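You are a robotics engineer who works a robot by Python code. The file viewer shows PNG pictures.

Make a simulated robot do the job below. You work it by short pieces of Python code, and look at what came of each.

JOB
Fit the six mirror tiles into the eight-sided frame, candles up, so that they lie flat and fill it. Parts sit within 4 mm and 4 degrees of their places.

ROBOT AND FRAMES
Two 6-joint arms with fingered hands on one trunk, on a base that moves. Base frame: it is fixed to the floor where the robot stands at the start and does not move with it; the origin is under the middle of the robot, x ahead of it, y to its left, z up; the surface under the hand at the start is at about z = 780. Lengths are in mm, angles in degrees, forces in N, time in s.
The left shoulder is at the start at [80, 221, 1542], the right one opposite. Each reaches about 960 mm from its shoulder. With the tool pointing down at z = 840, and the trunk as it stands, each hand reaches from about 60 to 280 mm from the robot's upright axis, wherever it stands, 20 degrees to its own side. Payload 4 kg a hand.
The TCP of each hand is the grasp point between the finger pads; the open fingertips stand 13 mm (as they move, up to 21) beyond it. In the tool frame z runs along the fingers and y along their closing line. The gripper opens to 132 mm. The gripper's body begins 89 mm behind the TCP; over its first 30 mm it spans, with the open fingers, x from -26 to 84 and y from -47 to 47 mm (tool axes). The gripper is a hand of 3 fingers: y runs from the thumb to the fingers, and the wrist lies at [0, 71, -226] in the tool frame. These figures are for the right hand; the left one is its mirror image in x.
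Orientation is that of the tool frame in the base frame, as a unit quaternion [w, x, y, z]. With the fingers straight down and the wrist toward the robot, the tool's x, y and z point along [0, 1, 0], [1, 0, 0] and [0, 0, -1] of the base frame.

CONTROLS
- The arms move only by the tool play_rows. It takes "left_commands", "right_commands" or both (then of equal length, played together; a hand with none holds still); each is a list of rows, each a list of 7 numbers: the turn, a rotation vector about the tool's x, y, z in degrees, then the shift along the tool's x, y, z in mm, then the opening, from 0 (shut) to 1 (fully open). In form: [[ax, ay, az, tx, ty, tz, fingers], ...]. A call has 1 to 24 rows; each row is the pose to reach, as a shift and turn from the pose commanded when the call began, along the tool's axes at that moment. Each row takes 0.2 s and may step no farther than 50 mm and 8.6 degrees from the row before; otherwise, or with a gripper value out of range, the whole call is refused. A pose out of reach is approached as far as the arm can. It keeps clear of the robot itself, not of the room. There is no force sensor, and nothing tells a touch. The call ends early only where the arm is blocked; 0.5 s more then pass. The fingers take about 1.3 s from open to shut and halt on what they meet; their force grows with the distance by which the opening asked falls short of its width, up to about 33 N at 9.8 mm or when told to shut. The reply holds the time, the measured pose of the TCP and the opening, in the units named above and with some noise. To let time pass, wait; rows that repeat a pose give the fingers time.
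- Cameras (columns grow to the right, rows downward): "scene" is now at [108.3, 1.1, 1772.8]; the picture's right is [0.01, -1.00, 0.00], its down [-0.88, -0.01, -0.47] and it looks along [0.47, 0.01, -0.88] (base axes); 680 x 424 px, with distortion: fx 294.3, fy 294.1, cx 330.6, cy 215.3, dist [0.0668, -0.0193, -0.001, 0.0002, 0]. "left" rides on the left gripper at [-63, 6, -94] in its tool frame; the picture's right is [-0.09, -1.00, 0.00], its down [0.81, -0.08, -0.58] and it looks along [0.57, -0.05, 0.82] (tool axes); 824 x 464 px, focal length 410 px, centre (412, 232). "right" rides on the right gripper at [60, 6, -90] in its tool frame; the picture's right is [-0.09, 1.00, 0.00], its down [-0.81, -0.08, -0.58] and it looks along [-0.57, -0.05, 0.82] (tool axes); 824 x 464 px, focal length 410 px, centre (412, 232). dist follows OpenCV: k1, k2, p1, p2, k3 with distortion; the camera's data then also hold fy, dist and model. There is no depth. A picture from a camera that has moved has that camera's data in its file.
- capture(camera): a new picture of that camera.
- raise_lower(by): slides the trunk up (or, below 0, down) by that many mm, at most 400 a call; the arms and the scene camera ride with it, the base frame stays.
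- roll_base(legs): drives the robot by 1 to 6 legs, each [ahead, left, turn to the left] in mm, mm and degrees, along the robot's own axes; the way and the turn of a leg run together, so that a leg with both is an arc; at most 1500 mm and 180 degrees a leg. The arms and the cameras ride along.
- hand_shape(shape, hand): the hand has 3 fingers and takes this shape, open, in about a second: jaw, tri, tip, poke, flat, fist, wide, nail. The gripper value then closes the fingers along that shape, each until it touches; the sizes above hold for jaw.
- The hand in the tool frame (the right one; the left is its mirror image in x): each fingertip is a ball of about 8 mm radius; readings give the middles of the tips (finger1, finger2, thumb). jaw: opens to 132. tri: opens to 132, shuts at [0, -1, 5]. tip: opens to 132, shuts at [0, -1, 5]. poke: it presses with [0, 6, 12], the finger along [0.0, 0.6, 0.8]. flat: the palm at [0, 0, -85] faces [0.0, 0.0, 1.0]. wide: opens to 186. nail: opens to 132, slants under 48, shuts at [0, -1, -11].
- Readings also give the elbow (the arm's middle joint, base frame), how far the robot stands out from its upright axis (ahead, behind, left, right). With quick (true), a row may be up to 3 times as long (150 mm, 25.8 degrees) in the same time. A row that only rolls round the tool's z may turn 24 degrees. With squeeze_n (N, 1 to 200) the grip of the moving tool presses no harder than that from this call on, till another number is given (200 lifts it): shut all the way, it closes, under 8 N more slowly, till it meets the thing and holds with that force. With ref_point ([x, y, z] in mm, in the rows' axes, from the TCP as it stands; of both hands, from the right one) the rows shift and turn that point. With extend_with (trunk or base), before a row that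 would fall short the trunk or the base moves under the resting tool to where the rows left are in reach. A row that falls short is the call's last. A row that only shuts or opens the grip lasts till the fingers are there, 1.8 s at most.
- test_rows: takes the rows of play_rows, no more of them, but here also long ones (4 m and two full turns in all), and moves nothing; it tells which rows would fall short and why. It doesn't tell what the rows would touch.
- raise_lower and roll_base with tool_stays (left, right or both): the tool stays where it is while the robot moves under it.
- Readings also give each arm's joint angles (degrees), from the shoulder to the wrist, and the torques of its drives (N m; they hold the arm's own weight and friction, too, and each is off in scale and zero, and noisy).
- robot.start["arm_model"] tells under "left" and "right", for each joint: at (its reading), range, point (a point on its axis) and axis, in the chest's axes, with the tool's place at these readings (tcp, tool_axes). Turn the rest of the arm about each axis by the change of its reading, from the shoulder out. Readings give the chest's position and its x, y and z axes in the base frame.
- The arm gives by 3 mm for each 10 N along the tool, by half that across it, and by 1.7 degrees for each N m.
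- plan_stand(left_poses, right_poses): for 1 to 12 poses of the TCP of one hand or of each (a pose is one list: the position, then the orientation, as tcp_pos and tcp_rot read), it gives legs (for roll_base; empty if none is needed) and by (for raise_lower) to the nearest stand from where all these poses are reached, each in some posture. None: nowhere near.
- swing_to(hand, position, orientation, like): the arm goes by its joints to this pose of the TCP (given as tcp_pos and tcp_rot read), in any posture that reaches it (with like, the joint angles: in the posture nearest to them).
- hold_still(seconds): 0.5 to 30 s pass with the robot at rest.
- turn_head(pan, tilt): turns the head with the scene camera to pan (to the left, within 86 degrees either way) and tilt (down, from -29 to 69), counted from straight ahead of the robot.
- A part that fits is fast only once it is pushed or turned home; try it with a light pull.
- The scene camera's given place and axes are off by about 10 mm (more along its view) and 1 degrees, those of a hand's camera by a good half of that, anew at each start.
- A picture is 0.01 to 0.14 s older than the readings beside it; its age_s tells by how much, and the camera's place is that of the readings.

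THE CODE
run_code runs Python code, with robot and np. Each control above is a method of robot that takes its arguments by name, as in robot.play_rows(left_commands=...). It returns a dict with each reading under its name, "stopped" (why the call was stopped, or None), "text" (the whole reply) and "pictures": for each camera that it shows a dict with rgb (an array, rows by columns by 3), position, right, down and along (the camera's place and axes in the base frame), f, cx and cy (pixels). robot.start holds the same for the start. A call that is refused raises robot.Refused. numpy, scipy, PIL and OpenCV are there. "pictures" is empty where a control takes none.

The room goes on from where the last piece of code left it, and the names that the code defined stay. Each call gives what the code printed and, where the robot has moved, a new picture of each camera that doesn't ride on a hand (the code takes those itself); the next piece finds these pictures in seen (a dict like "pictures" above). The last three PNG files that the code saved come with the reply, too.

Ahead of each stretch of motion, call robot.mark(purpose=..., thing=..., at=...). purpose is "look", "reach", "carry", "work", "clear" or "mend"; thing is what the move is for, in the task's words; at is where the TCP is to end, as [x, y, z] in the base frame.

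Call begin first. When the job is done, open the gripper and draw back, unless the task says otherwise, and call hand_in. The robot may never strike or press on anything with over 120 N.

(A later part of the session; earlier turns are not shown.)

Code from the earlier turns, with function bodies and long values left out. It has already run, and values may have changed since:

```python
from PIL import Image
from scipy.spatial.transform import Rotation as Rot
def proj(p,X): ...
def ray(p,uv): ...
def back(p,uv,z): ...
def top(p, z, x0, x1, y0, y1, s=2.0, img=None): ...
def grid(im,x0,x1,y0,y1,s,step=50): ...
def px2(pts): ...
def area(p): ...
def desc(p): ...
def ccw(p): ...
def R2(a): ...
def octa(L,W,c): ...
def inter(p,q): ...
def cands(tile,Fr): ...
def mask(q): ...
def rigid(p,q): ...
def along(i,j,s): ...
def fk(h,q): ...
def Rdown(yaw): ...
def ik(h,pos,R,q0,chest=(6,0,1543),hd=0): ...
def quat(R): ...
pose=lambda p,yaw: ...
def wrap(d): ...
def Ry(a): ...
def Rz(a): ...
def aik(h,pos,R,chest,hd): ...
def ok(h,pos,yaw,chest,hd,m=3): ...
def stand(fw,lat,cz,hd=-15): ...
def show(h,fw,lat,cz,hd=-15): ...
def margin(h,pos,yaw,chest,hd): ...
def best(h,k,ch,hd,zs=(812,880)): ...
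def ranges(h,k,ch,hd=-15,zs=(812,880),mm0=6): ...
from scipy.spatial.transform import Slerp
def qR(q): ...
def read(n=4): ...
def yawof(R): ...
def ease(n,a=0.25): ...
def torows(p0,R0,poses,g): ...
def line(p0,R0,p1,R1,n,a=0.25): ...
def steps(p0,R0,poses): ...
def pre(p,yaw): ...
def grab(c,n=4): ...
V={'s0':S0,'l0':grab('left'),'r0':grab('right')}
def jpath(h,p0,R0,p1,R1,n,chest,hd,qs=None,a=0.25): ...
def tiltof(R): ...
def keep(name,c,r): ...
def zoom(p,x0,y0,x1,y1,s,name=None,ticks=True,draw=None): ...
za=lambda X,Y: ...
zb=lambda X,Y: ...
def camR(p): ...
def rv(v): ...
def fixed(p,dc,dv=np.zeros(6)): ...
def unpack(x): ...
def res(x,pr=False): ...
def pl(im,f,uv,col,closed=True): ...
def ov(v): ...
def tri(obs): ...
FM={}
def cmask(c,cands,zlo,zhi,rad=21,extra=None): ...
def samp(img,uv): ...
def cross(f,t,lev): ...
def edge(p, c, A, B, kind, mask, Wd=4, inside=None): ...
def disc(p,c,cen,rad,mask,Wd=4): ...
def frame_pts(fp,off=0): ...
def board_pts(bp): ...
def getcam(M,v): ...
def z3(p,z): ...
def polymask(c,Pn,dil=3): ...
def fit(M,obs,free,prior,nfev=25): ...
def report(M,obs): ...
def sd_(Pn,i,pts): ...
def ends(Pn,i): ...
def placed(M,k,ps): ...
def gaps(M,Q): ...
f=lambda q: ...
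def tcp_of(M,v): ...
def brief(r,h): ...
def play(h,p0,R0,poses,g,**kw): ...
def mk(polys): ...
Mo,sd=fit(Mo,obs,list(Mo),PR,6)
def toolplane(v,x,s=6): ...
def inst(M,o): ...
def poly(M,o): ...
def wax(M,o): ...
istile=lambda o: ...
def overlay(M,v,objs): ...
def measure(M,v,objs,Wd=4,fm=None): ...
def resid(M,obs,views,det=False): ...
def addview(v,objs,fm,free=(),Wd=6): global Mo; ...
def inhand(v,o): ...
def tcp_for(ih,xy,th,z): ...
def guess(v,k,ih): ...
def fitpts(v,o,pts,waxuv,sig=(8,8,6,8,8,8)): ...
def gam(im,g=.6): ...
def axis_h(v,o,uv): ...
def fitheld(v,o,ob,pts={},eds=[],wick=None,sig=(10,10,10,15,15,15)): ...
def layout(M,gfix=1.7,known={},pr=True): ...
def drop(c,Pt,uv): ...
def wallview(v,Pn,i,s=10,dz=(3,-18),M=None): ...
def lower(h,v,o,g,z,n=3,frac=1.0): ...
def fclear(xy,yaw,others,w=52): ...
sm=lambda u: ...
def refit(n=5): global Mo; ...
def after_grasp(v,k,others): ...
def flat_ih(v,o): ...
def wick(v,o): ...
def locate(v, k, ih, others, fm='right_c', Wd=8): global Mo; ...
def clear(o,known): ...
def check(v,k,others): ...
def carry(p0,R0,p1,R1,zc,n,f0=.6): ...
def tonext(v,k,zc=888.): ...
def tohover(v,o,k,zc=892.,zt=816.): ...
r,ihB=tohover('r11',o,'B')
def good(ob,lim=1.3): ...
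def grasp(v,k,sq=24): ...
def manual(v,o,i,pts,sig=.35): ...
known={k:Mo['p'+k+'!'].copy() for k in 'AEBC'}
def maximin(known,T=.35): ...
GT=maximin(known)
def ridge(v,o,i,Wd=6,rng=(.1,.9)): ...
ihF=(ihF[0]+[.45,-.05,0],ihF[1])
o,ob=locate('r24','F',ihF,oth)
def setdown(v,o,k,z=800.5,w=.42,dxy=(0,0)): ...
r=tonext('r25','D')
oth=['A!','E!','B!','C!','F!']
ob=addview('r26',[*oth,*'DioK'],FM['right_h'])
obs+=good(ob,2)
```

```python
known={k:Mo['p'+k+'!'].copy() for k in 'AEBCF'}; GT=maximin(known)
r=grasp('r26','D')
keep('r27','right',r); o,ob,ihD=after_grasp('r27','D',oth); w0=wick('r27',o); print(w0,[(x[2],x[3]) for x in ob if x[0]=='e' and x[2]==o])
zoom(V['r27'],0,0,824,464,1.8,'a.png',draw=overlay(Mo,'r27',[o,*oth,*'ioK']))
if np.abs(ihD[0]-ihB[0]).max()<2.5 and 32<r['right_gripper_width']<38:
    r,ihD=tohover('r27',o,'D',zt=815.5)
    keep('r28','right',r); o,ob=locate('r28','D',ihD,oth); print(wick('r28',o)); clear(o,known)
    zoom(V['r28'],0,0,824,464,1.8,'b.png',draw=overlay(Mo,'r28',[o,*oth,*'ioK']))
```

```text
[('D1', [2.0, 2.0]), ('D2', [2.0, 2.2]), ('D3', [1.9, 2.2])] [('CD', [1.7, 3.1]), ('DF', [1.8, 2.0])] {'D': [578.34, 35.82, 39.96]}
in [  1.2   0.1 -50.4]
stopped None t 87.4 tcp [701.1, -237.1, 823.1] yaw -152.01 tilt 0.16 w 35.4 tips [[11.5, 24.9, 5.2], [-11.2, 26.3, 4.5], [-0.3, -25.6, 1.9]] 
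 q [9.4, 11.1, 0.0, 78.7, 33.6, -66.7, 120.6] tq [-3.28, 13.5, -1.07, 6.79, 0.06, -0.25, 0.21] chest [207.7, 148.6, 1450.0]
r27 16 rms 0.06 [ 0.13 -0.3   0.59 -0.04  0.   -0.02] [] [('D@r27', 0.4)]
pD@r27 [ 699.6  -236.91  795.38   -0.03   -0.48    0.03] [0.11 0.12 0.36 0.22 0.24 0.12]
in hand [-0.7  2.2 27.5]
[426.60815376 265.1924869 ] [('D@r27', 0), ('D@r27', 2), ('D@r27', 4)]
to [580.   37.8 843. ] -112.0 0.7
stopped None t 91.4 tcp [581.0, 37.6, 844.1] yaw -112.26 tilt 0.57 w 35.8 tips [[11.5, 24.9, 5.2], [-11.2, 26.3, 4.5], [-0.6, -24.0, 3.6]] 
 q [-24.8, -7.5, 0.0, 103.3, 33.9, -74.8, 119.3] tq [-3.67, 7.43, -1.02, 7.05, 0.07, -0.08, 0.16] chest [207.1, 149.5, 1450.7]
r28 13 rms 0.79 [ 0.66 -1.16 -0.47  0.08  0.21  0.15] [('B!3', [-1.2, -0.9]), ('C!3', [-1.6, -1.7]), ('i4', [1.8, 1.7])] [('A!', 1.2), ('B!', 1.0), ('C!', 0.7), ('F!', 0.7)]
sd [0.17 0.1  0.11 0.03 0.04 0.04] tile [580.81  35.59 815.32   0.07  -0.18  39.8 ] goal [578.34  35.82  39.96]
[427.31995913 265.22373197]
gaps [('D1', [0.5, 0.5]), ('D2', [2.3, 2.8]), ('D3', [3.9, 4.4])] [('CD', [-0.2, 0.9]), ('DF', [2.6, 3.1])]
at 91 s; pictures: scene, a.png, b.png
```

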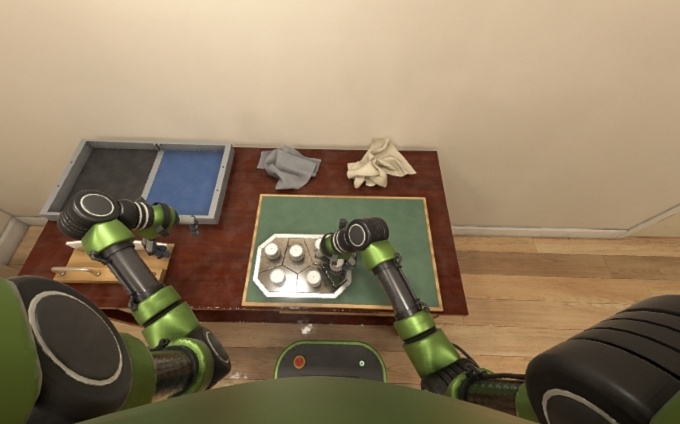

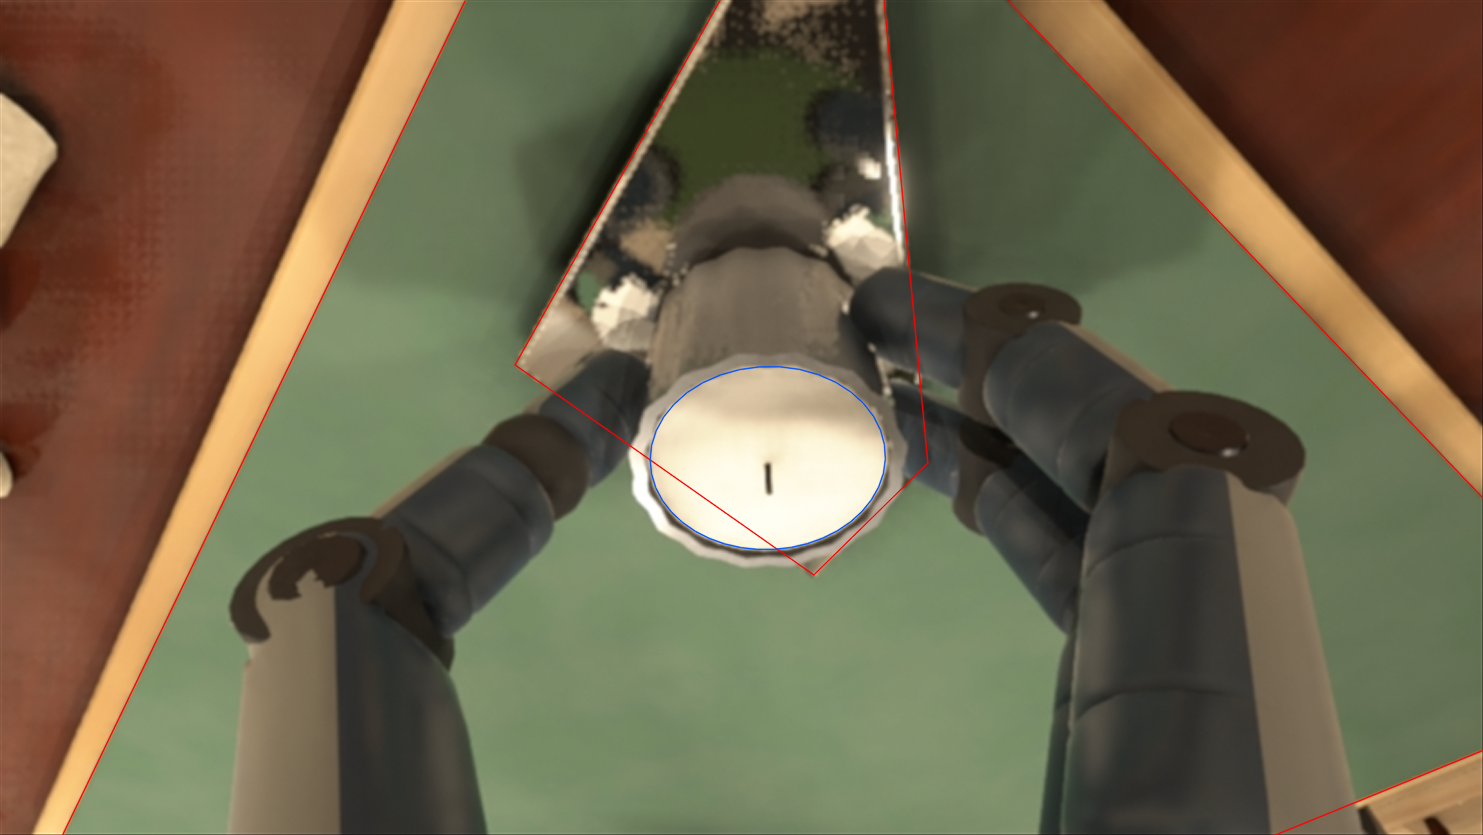

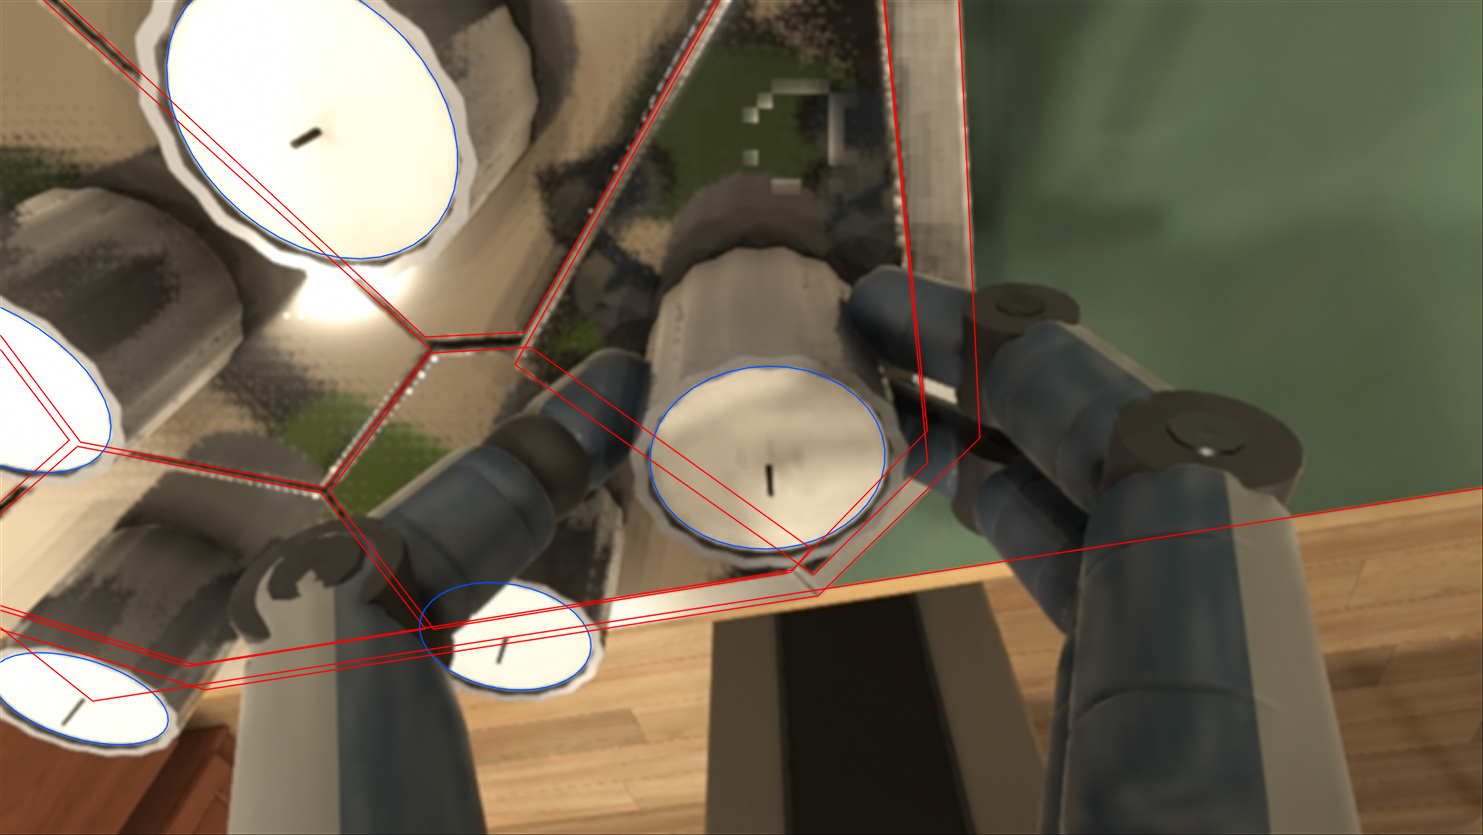

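```python
r,_=lower('right','r28',o,GT['D']+[.1,0,0],805.3,5)
keep('r29','right',r); o,ob=locate('r29','D',ihD,oth); print(wick('r29',o)); clear(o,known)
zoom(V['r29'],0,0,824,464,1.8,'a.png',draw=overlay(Mo,'r29',[o,*oth,*'ioK']))
Image.fromarray(gam(zoom(V['r29'],200,0,630,360,3),.75)).save('b.png')
```

```text
move [ -2.3   0.3 -10. ]
stopped None t 92.7 tcp [579.8, 39.0, 832.4] yaw -112.26 tilt 0.57 w 35.8 tips [[11.5, 24.9, 5.2], [-11.2, 26.3, 4.5], [-0.6, -24.0, 3.6]] 
 q [-25.2, -7.8, 0.0, 101.8, 34.1, -73.0, 118.5] tq [-4.04, 7.71, -1.15, 6.73, 0.3, -0.06, 0.21] chest [207.1, 149.3, 1450.7]
r29 14 rms 1.11 [-0.48  0.64 -0.73 -0.04  0.24  0.22] [('B!3', [-0.9, -1.5]), ('B!4', [1.4, 1.0]), ('C!3', [-1.9, -1.9]), ('i4', [2.0, 1.9]), ('o4', [-2.6, -2.3])] [('A!', 1.3), ('C!', 0.9), ('F!', 1.0)]
sd [0.16 0.09 0.09 0.03 0.04 0.04] tile [578.02  37.5  804.23   0.    -0.18  39.96] goal [578.34  35.82  39.96]
[427.40269952 265.41026008]
gaps [('D1', [3.7, 3.6]), ('D2', [3.6, 3.8]), ('D3', [2.4, 2.8])] [('CD', [1.2, 2.6]), ('DF', [0.0, 0.3])]
at 93 s; pictures: scene, a.png, b.png
```

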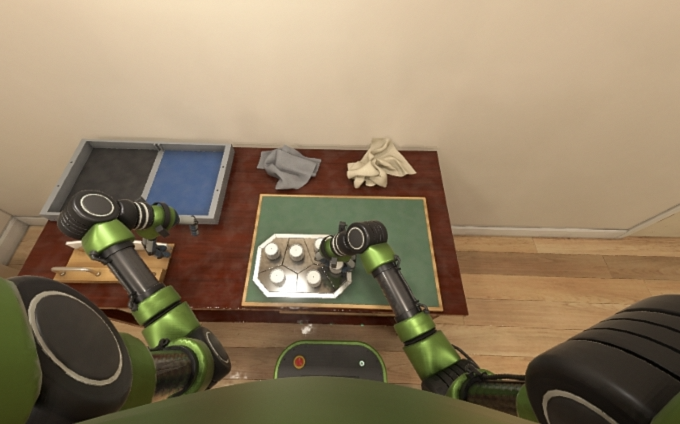

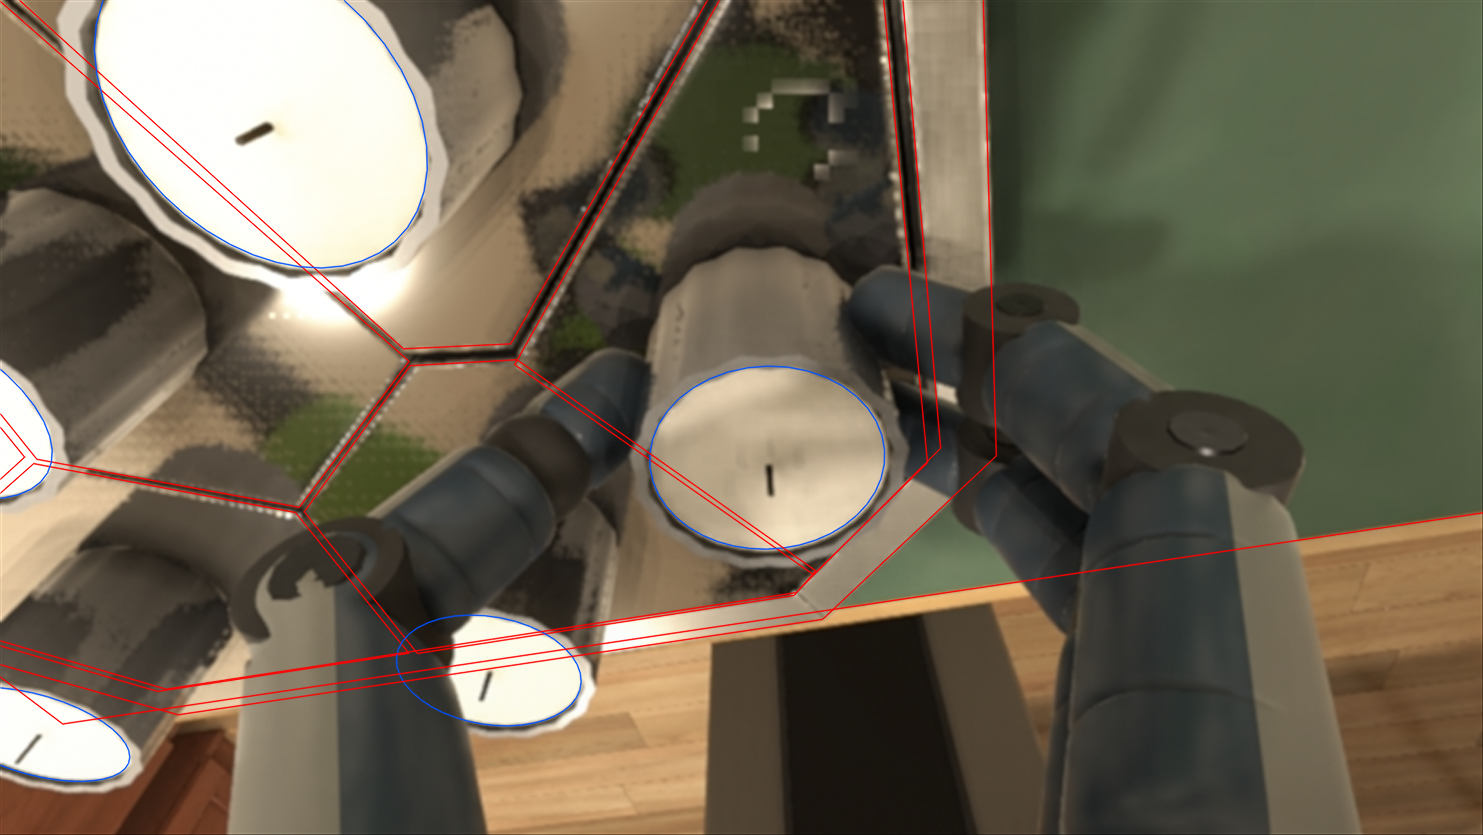

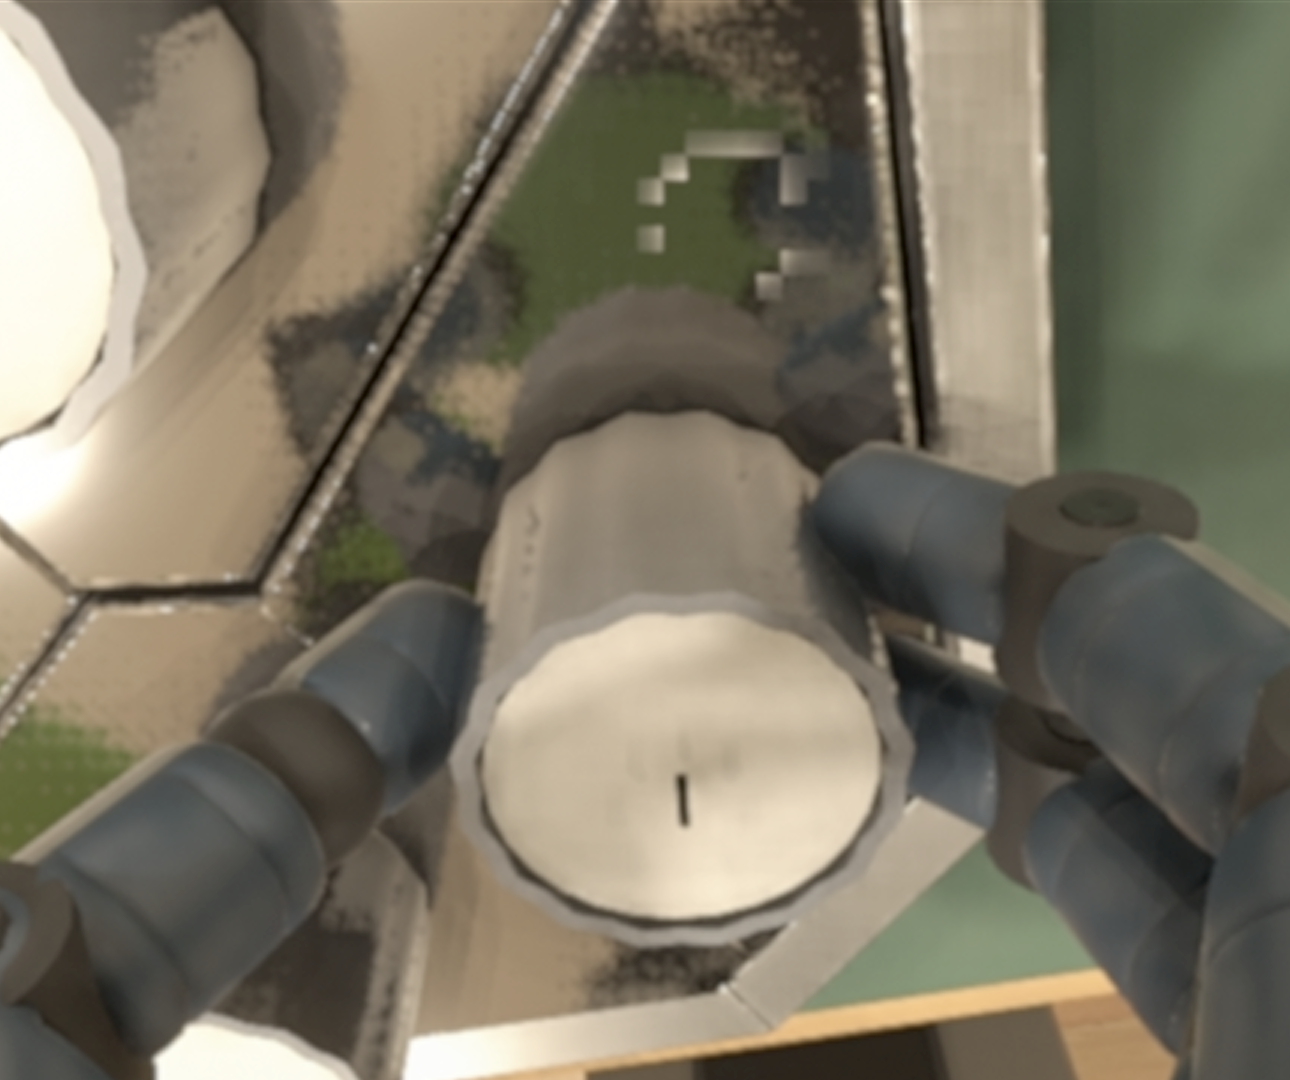

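```python
r=setdown('r29',o,'D',800.5,dxy=(0.3,-1.5))
keep('r30','right',r); ob=check('r30','D',oth)
zoom(V['r30'],0,0,824,464,1.8,'a.png',draw=overlay(Mo,'r30',['D!',*oth,*'ioK']))
```

```text
down [ 0.3 -1.5 -3.7]
stopped None t 94.5 tcp [579.8, 37.4, 829.4] yaw -112.26 tilt 0.57 w 55.6 tips [[11.3, 35.2, 5.4], [-11.7, 35.4, 5.2], [0.4, -37.0, 3.6]] 
 q [-25.0, -7.8, 0.0, 101.2, 34.3, -72.7, 118.0] tq [-3.09, 6.73, -1.05, 6.47, 0.0, -0.23, 0.17] chest [206.9, 149.5, 1450.7]
r30 17 rms 0.93 [ 1.69 -0.26 -0.72  0.02  0.21  0.24] [('B!4', [1.6, 1.1]), ('C!2', [-0.1, -1.1]), ('C!3', [-1.8, -1.7]), ('i3', [-0.0, -1.7]), ('i4', [2.0, 1.9]), ('o4', [-2.0, 0.1])] [('D!', 0.7), ('A!', 1.6), ('C!', 1.0), ('F!', 1.2)]
pD! [579.06  36.47  40.26] [0.11 0.12 0.17]
[('D!', 0), ('D!', 2), ('A!', 2), ('B!', 4), ('C!', 2), ('C!', 3), ('C!', 4), ('F!', 2)]
gaps [('D1', [2.4, 2.3]), ('D2', [3.1, 2.9]), ('D3', [2.8, 2.9])] [('CD', [0.5, 2.3]), ('DF', [1.7, 1.4])]
at 94 s; pictures: scene, a.png
```

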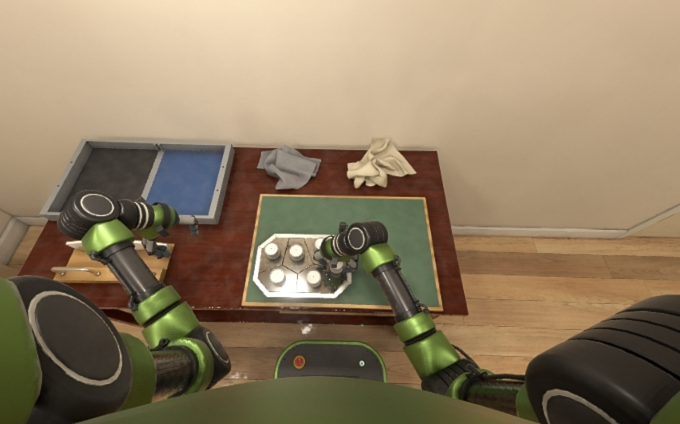

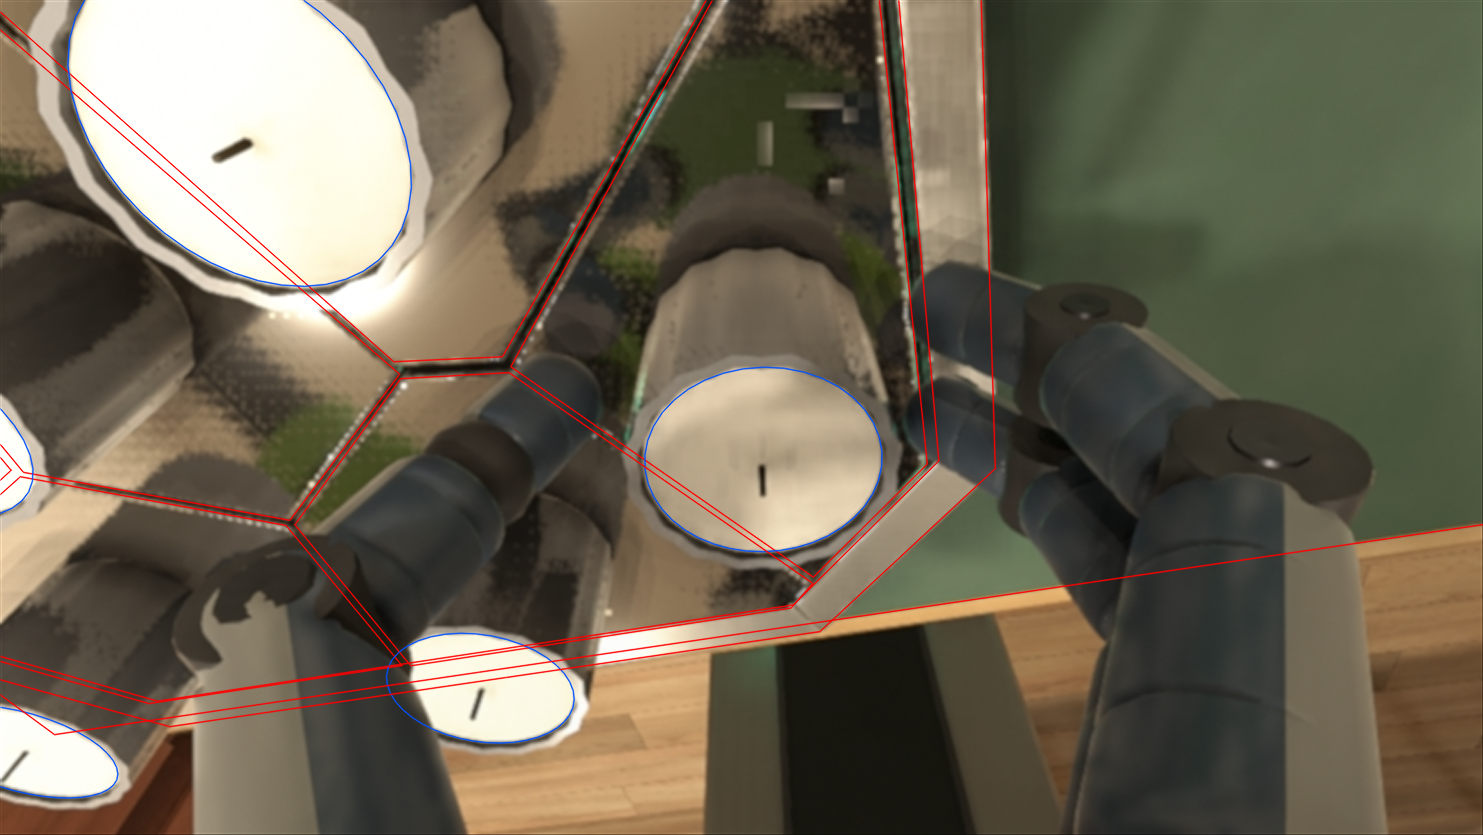

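```python
obs+=good(ob)
p0,R0=tcp_of(Mo,'r30'); pk=np.array([645,-20,985.]); n=11; sl=Slerp([0,1],Rot.from_matrix([R0,Rdown(214)]))
ps=[(np.r_[p0[:2]+(pk-p0)[:2]*sm((i-3.5)/(n-3.5)),p0[2]+(pk-p0)[2]*sm(i/9)],sl(sm((i-3.5)/(n-3.5))).as_matrix()) for i in range(1,n+1)]
robot.mark(purpose='clear',thing='mirror tile D',at=[645,-20,985])
r=play('right',p0,R0,ps,[.42]*4+list(np.linspace(.55,1,5))+[1,1])
al=[k+'!' for k in 'ABCDEF']
keep('r31','right',r); keep('s4','scene',r)
ob=addview('r31',[*al,*'ioK'],FM['right'],['p'+a for a in al],Wd=4)
Gn=layout(Mo,2.3,{},False); print({k:(Mo['p'+k+'!']-Gn[k]).round(1).tolist() for k in Gn})
zoom(V['r31'],200,50,620,380,3.3,'a.png'); zoom(V['r31'],200,50,620,380,3.3,'b.png',draw=overlay(Mo,'r31',[*al,*'io']))
Image.fromarray(V['s4']['rgb']).crop((235,185,455,320)).resize((1320,810),Image.LANCZOS).save('c.png')
```

```text
stopped None t 97.1 tcp [644.0, -20.3, 986.9] yaw -146.05 tilt 0.26 w 131.4 tips [[12.0, 73.7, 5.2], [-12.4, 74.4, 5.0], [0.2, -75.2, 3.7]] 
 q [-18.9, 0.7, 0.0, 119.2, 18.7, -83.9, 154.1] tq [-3.03, 8.87, -1.09, 6.47, -0.29, 0.09, 0.2] chest [207.2, 149.4, 1450.7]
r31 28 rms 0.89 [ 0.4   1.75 -0.39  0.08  0.04  0.  ] [('B!1', [-2.6, -1.6]), ('B!3', [-1.4, -1.2]), ('B!4', [-1.2, -1.1]), ('D!0', [-1.2, -0.6]), ('D!2', [-1.7, -1.7]), ('F!1', [0.1, -1.9]), ('o6', [-2.7, -2.7])] [('A!', 0.5), ('B!', 0.8), ('C!', 0.6), ('D!', 0.7), ('E!', 0.3), ('F!', 0.4)]
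pA! [583.07 213.88  -1.76] [0.31 0.23 0.83]
pB! [646.67 145.11  94.41] [0.26 0.28 0.56]
pC! [650.35  66.83 -20.91] [0.25 0.26 0.35]
pD! [579.07  36.28  41.01] [0.25 0.24 0.35]
pE! [669.89 217.66 101.  ] [0.31 0.31 0.51]
pF! [554.51 112.13   5.62] [0.28 0.29 0.84]
{'A': [-0.0, 1.5, -1.6], 'B': [-0.6, -1.2, 4.2], 'C': [0.9, -0.4, -1.0], 'D': [0.6, 0.4, 0.9], 'E': [0.3, 0.1, 1.1], 'F': [-0.5, 0.4, -4.6]}
at 97 s; pictures: scene, a.png, b.png, c.png
```

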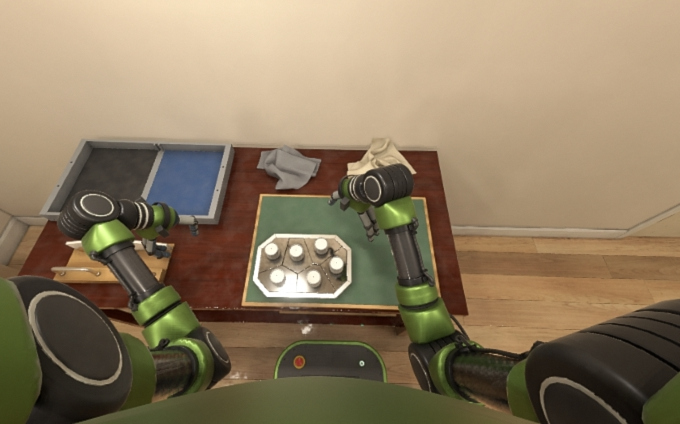

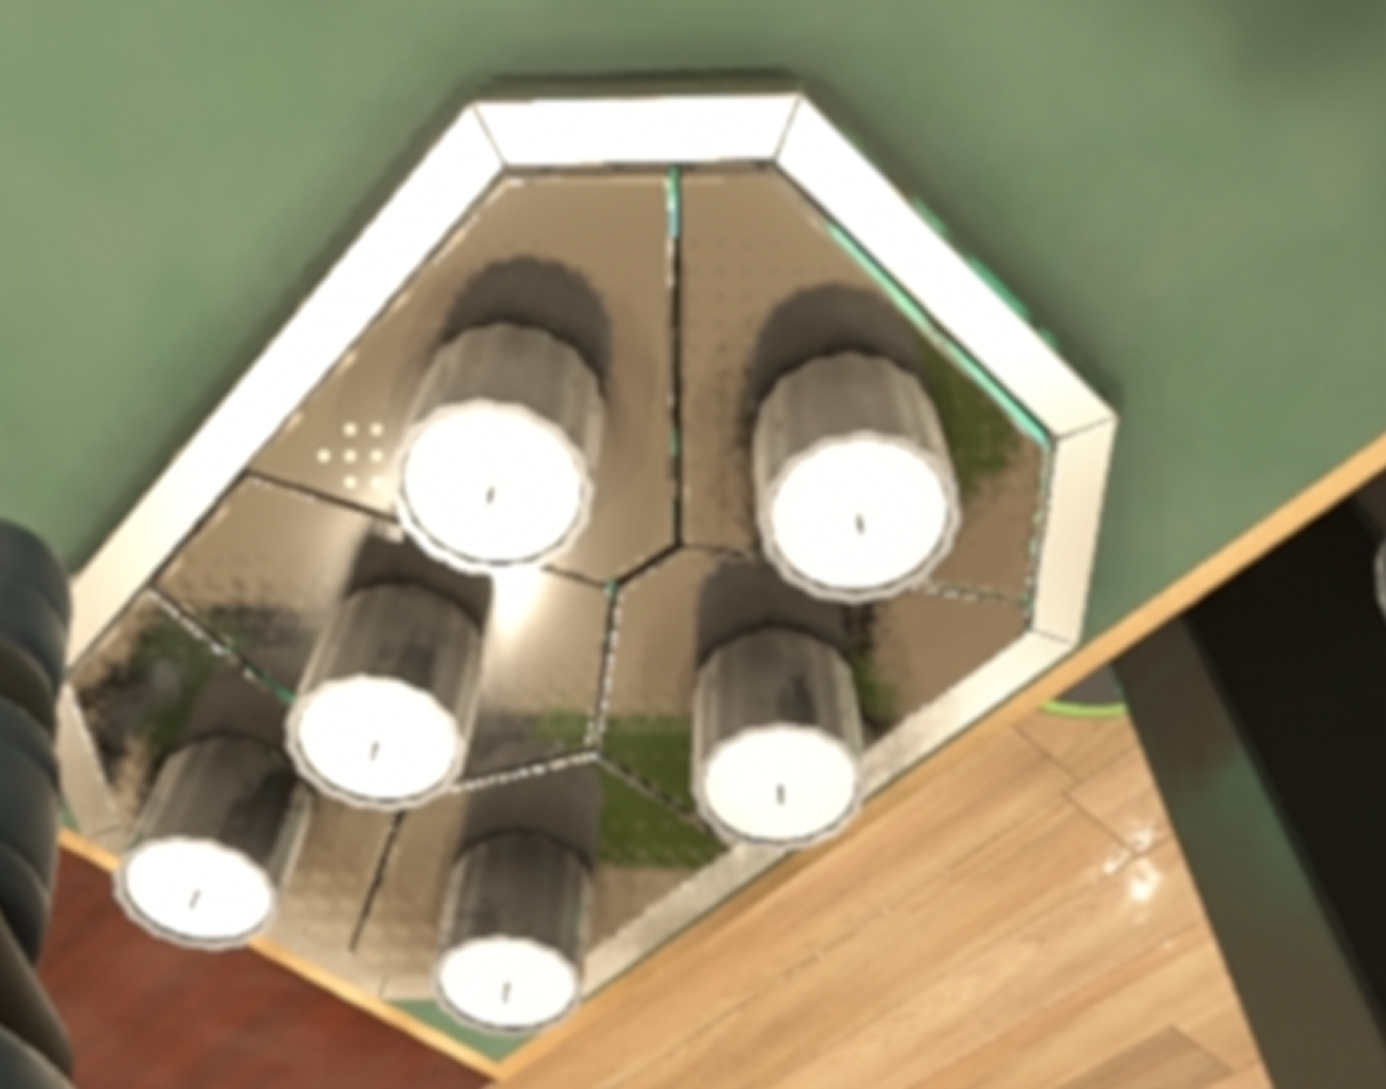

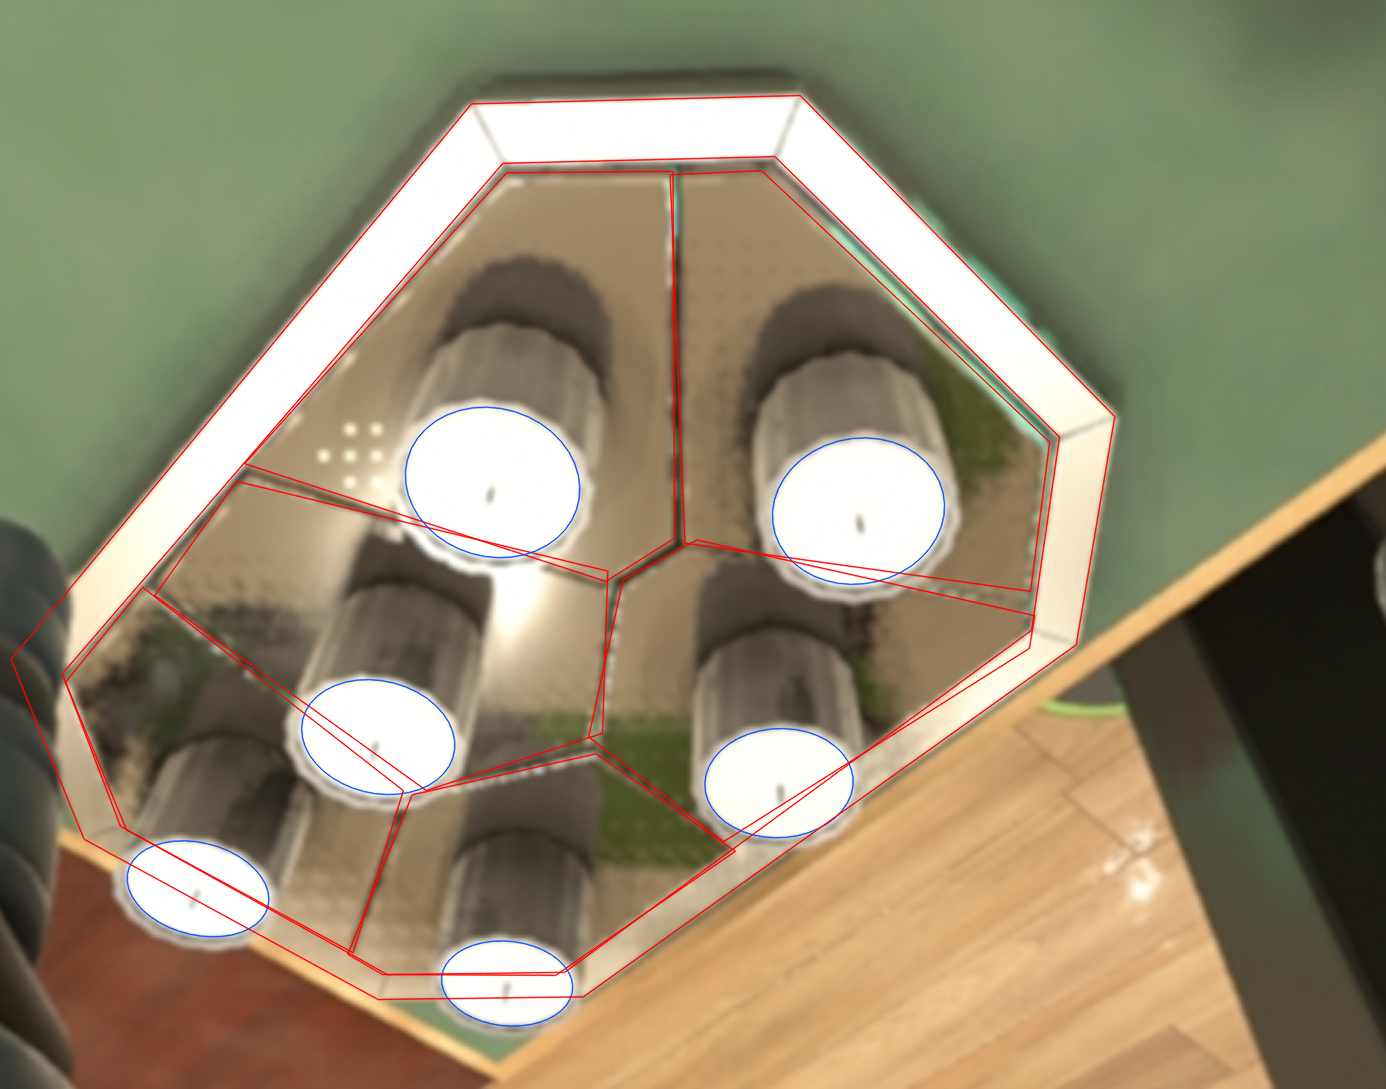

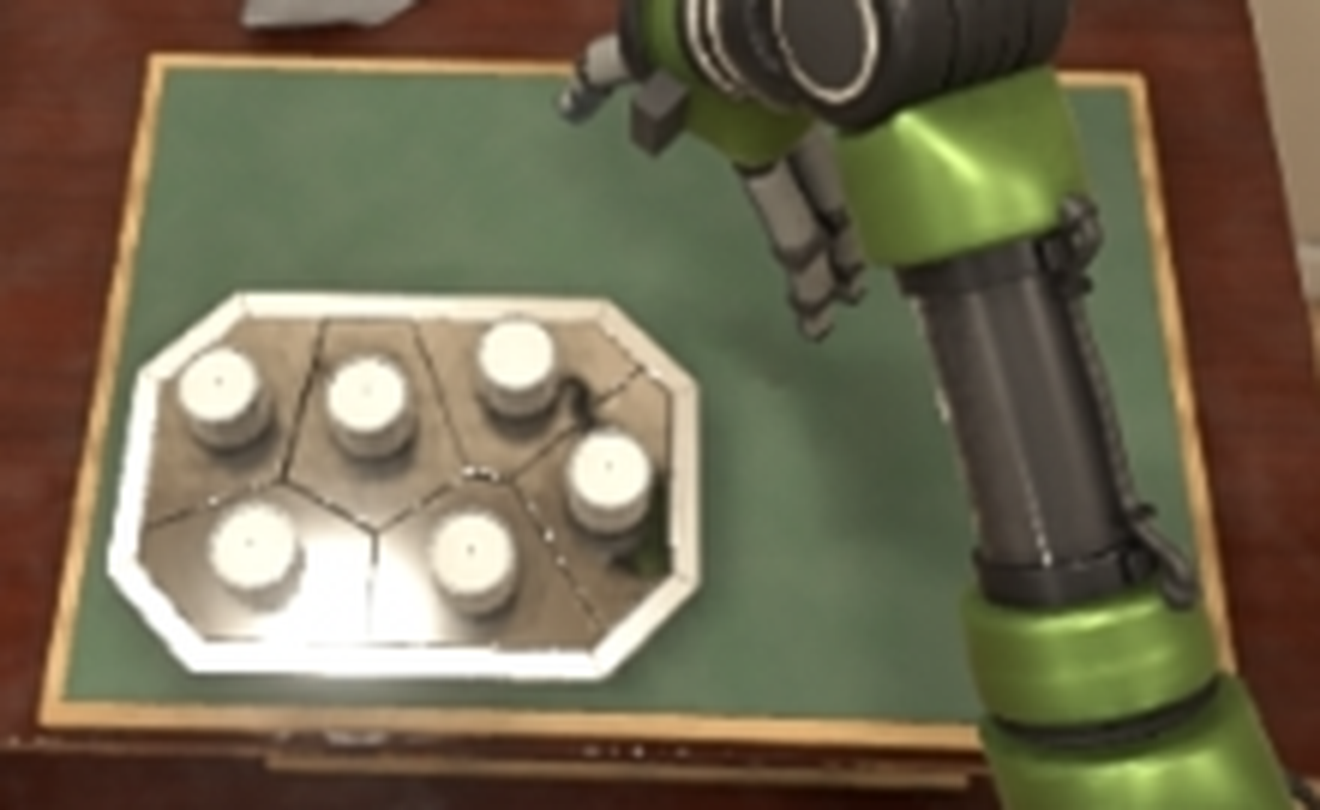

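```python
for k in known: Mo['p'+k+'!']=known[k].copy()
ob=addview('r31',[*al,*'ioK'],FM['right'],Wd=4)
print({k:(known[k]-Gn[k]).round(1).tolist() for k in Gn})
zoom(V['r31'],200,50,620,380,3.3,'a.png',draw=overlay(Mo,'r31',[*al,*'io']))
```

```text
r31 23 rms 0.94 [ 0.31  1.7  -0.14  0.07  0.02 -0.01] [('B!0', [-2.8, -2.7]), ('D!0', [-1.7, -1.5]), ('o6', [-2.8, -2.8])] [('A!', 0.5), ('B!', 1.2), ('C!', 0.6), ('D!', 0.6), ('E!', 0.5), ('F!', 0.4)]
{'A': [-0.2, 1.5, -0.0], 'B': [-0.8, -0.1, -0.3], 'C': [1.1, -0.3, -0.9], 'D': [0.6, 0.6, 0.1], 'E': [0.4, 0.5, -0.3], 'F': [-1.0, 0.5, -0.0]}
at 97 s; pictures: a.png
```

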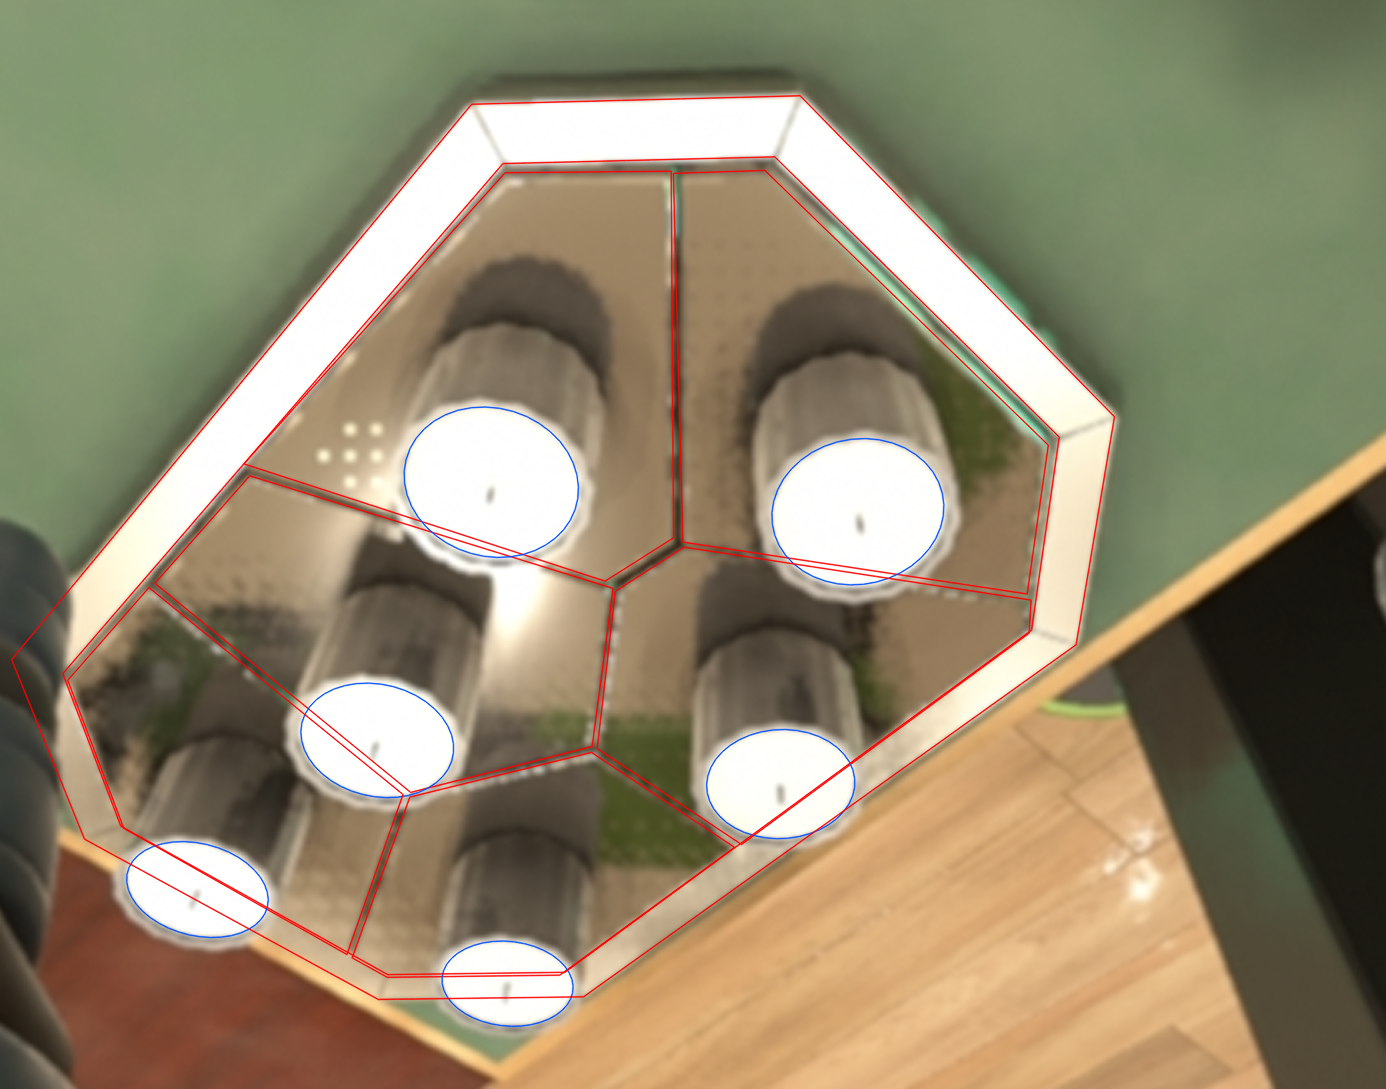

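Request:
hand_in()

```text
Handed in.
```

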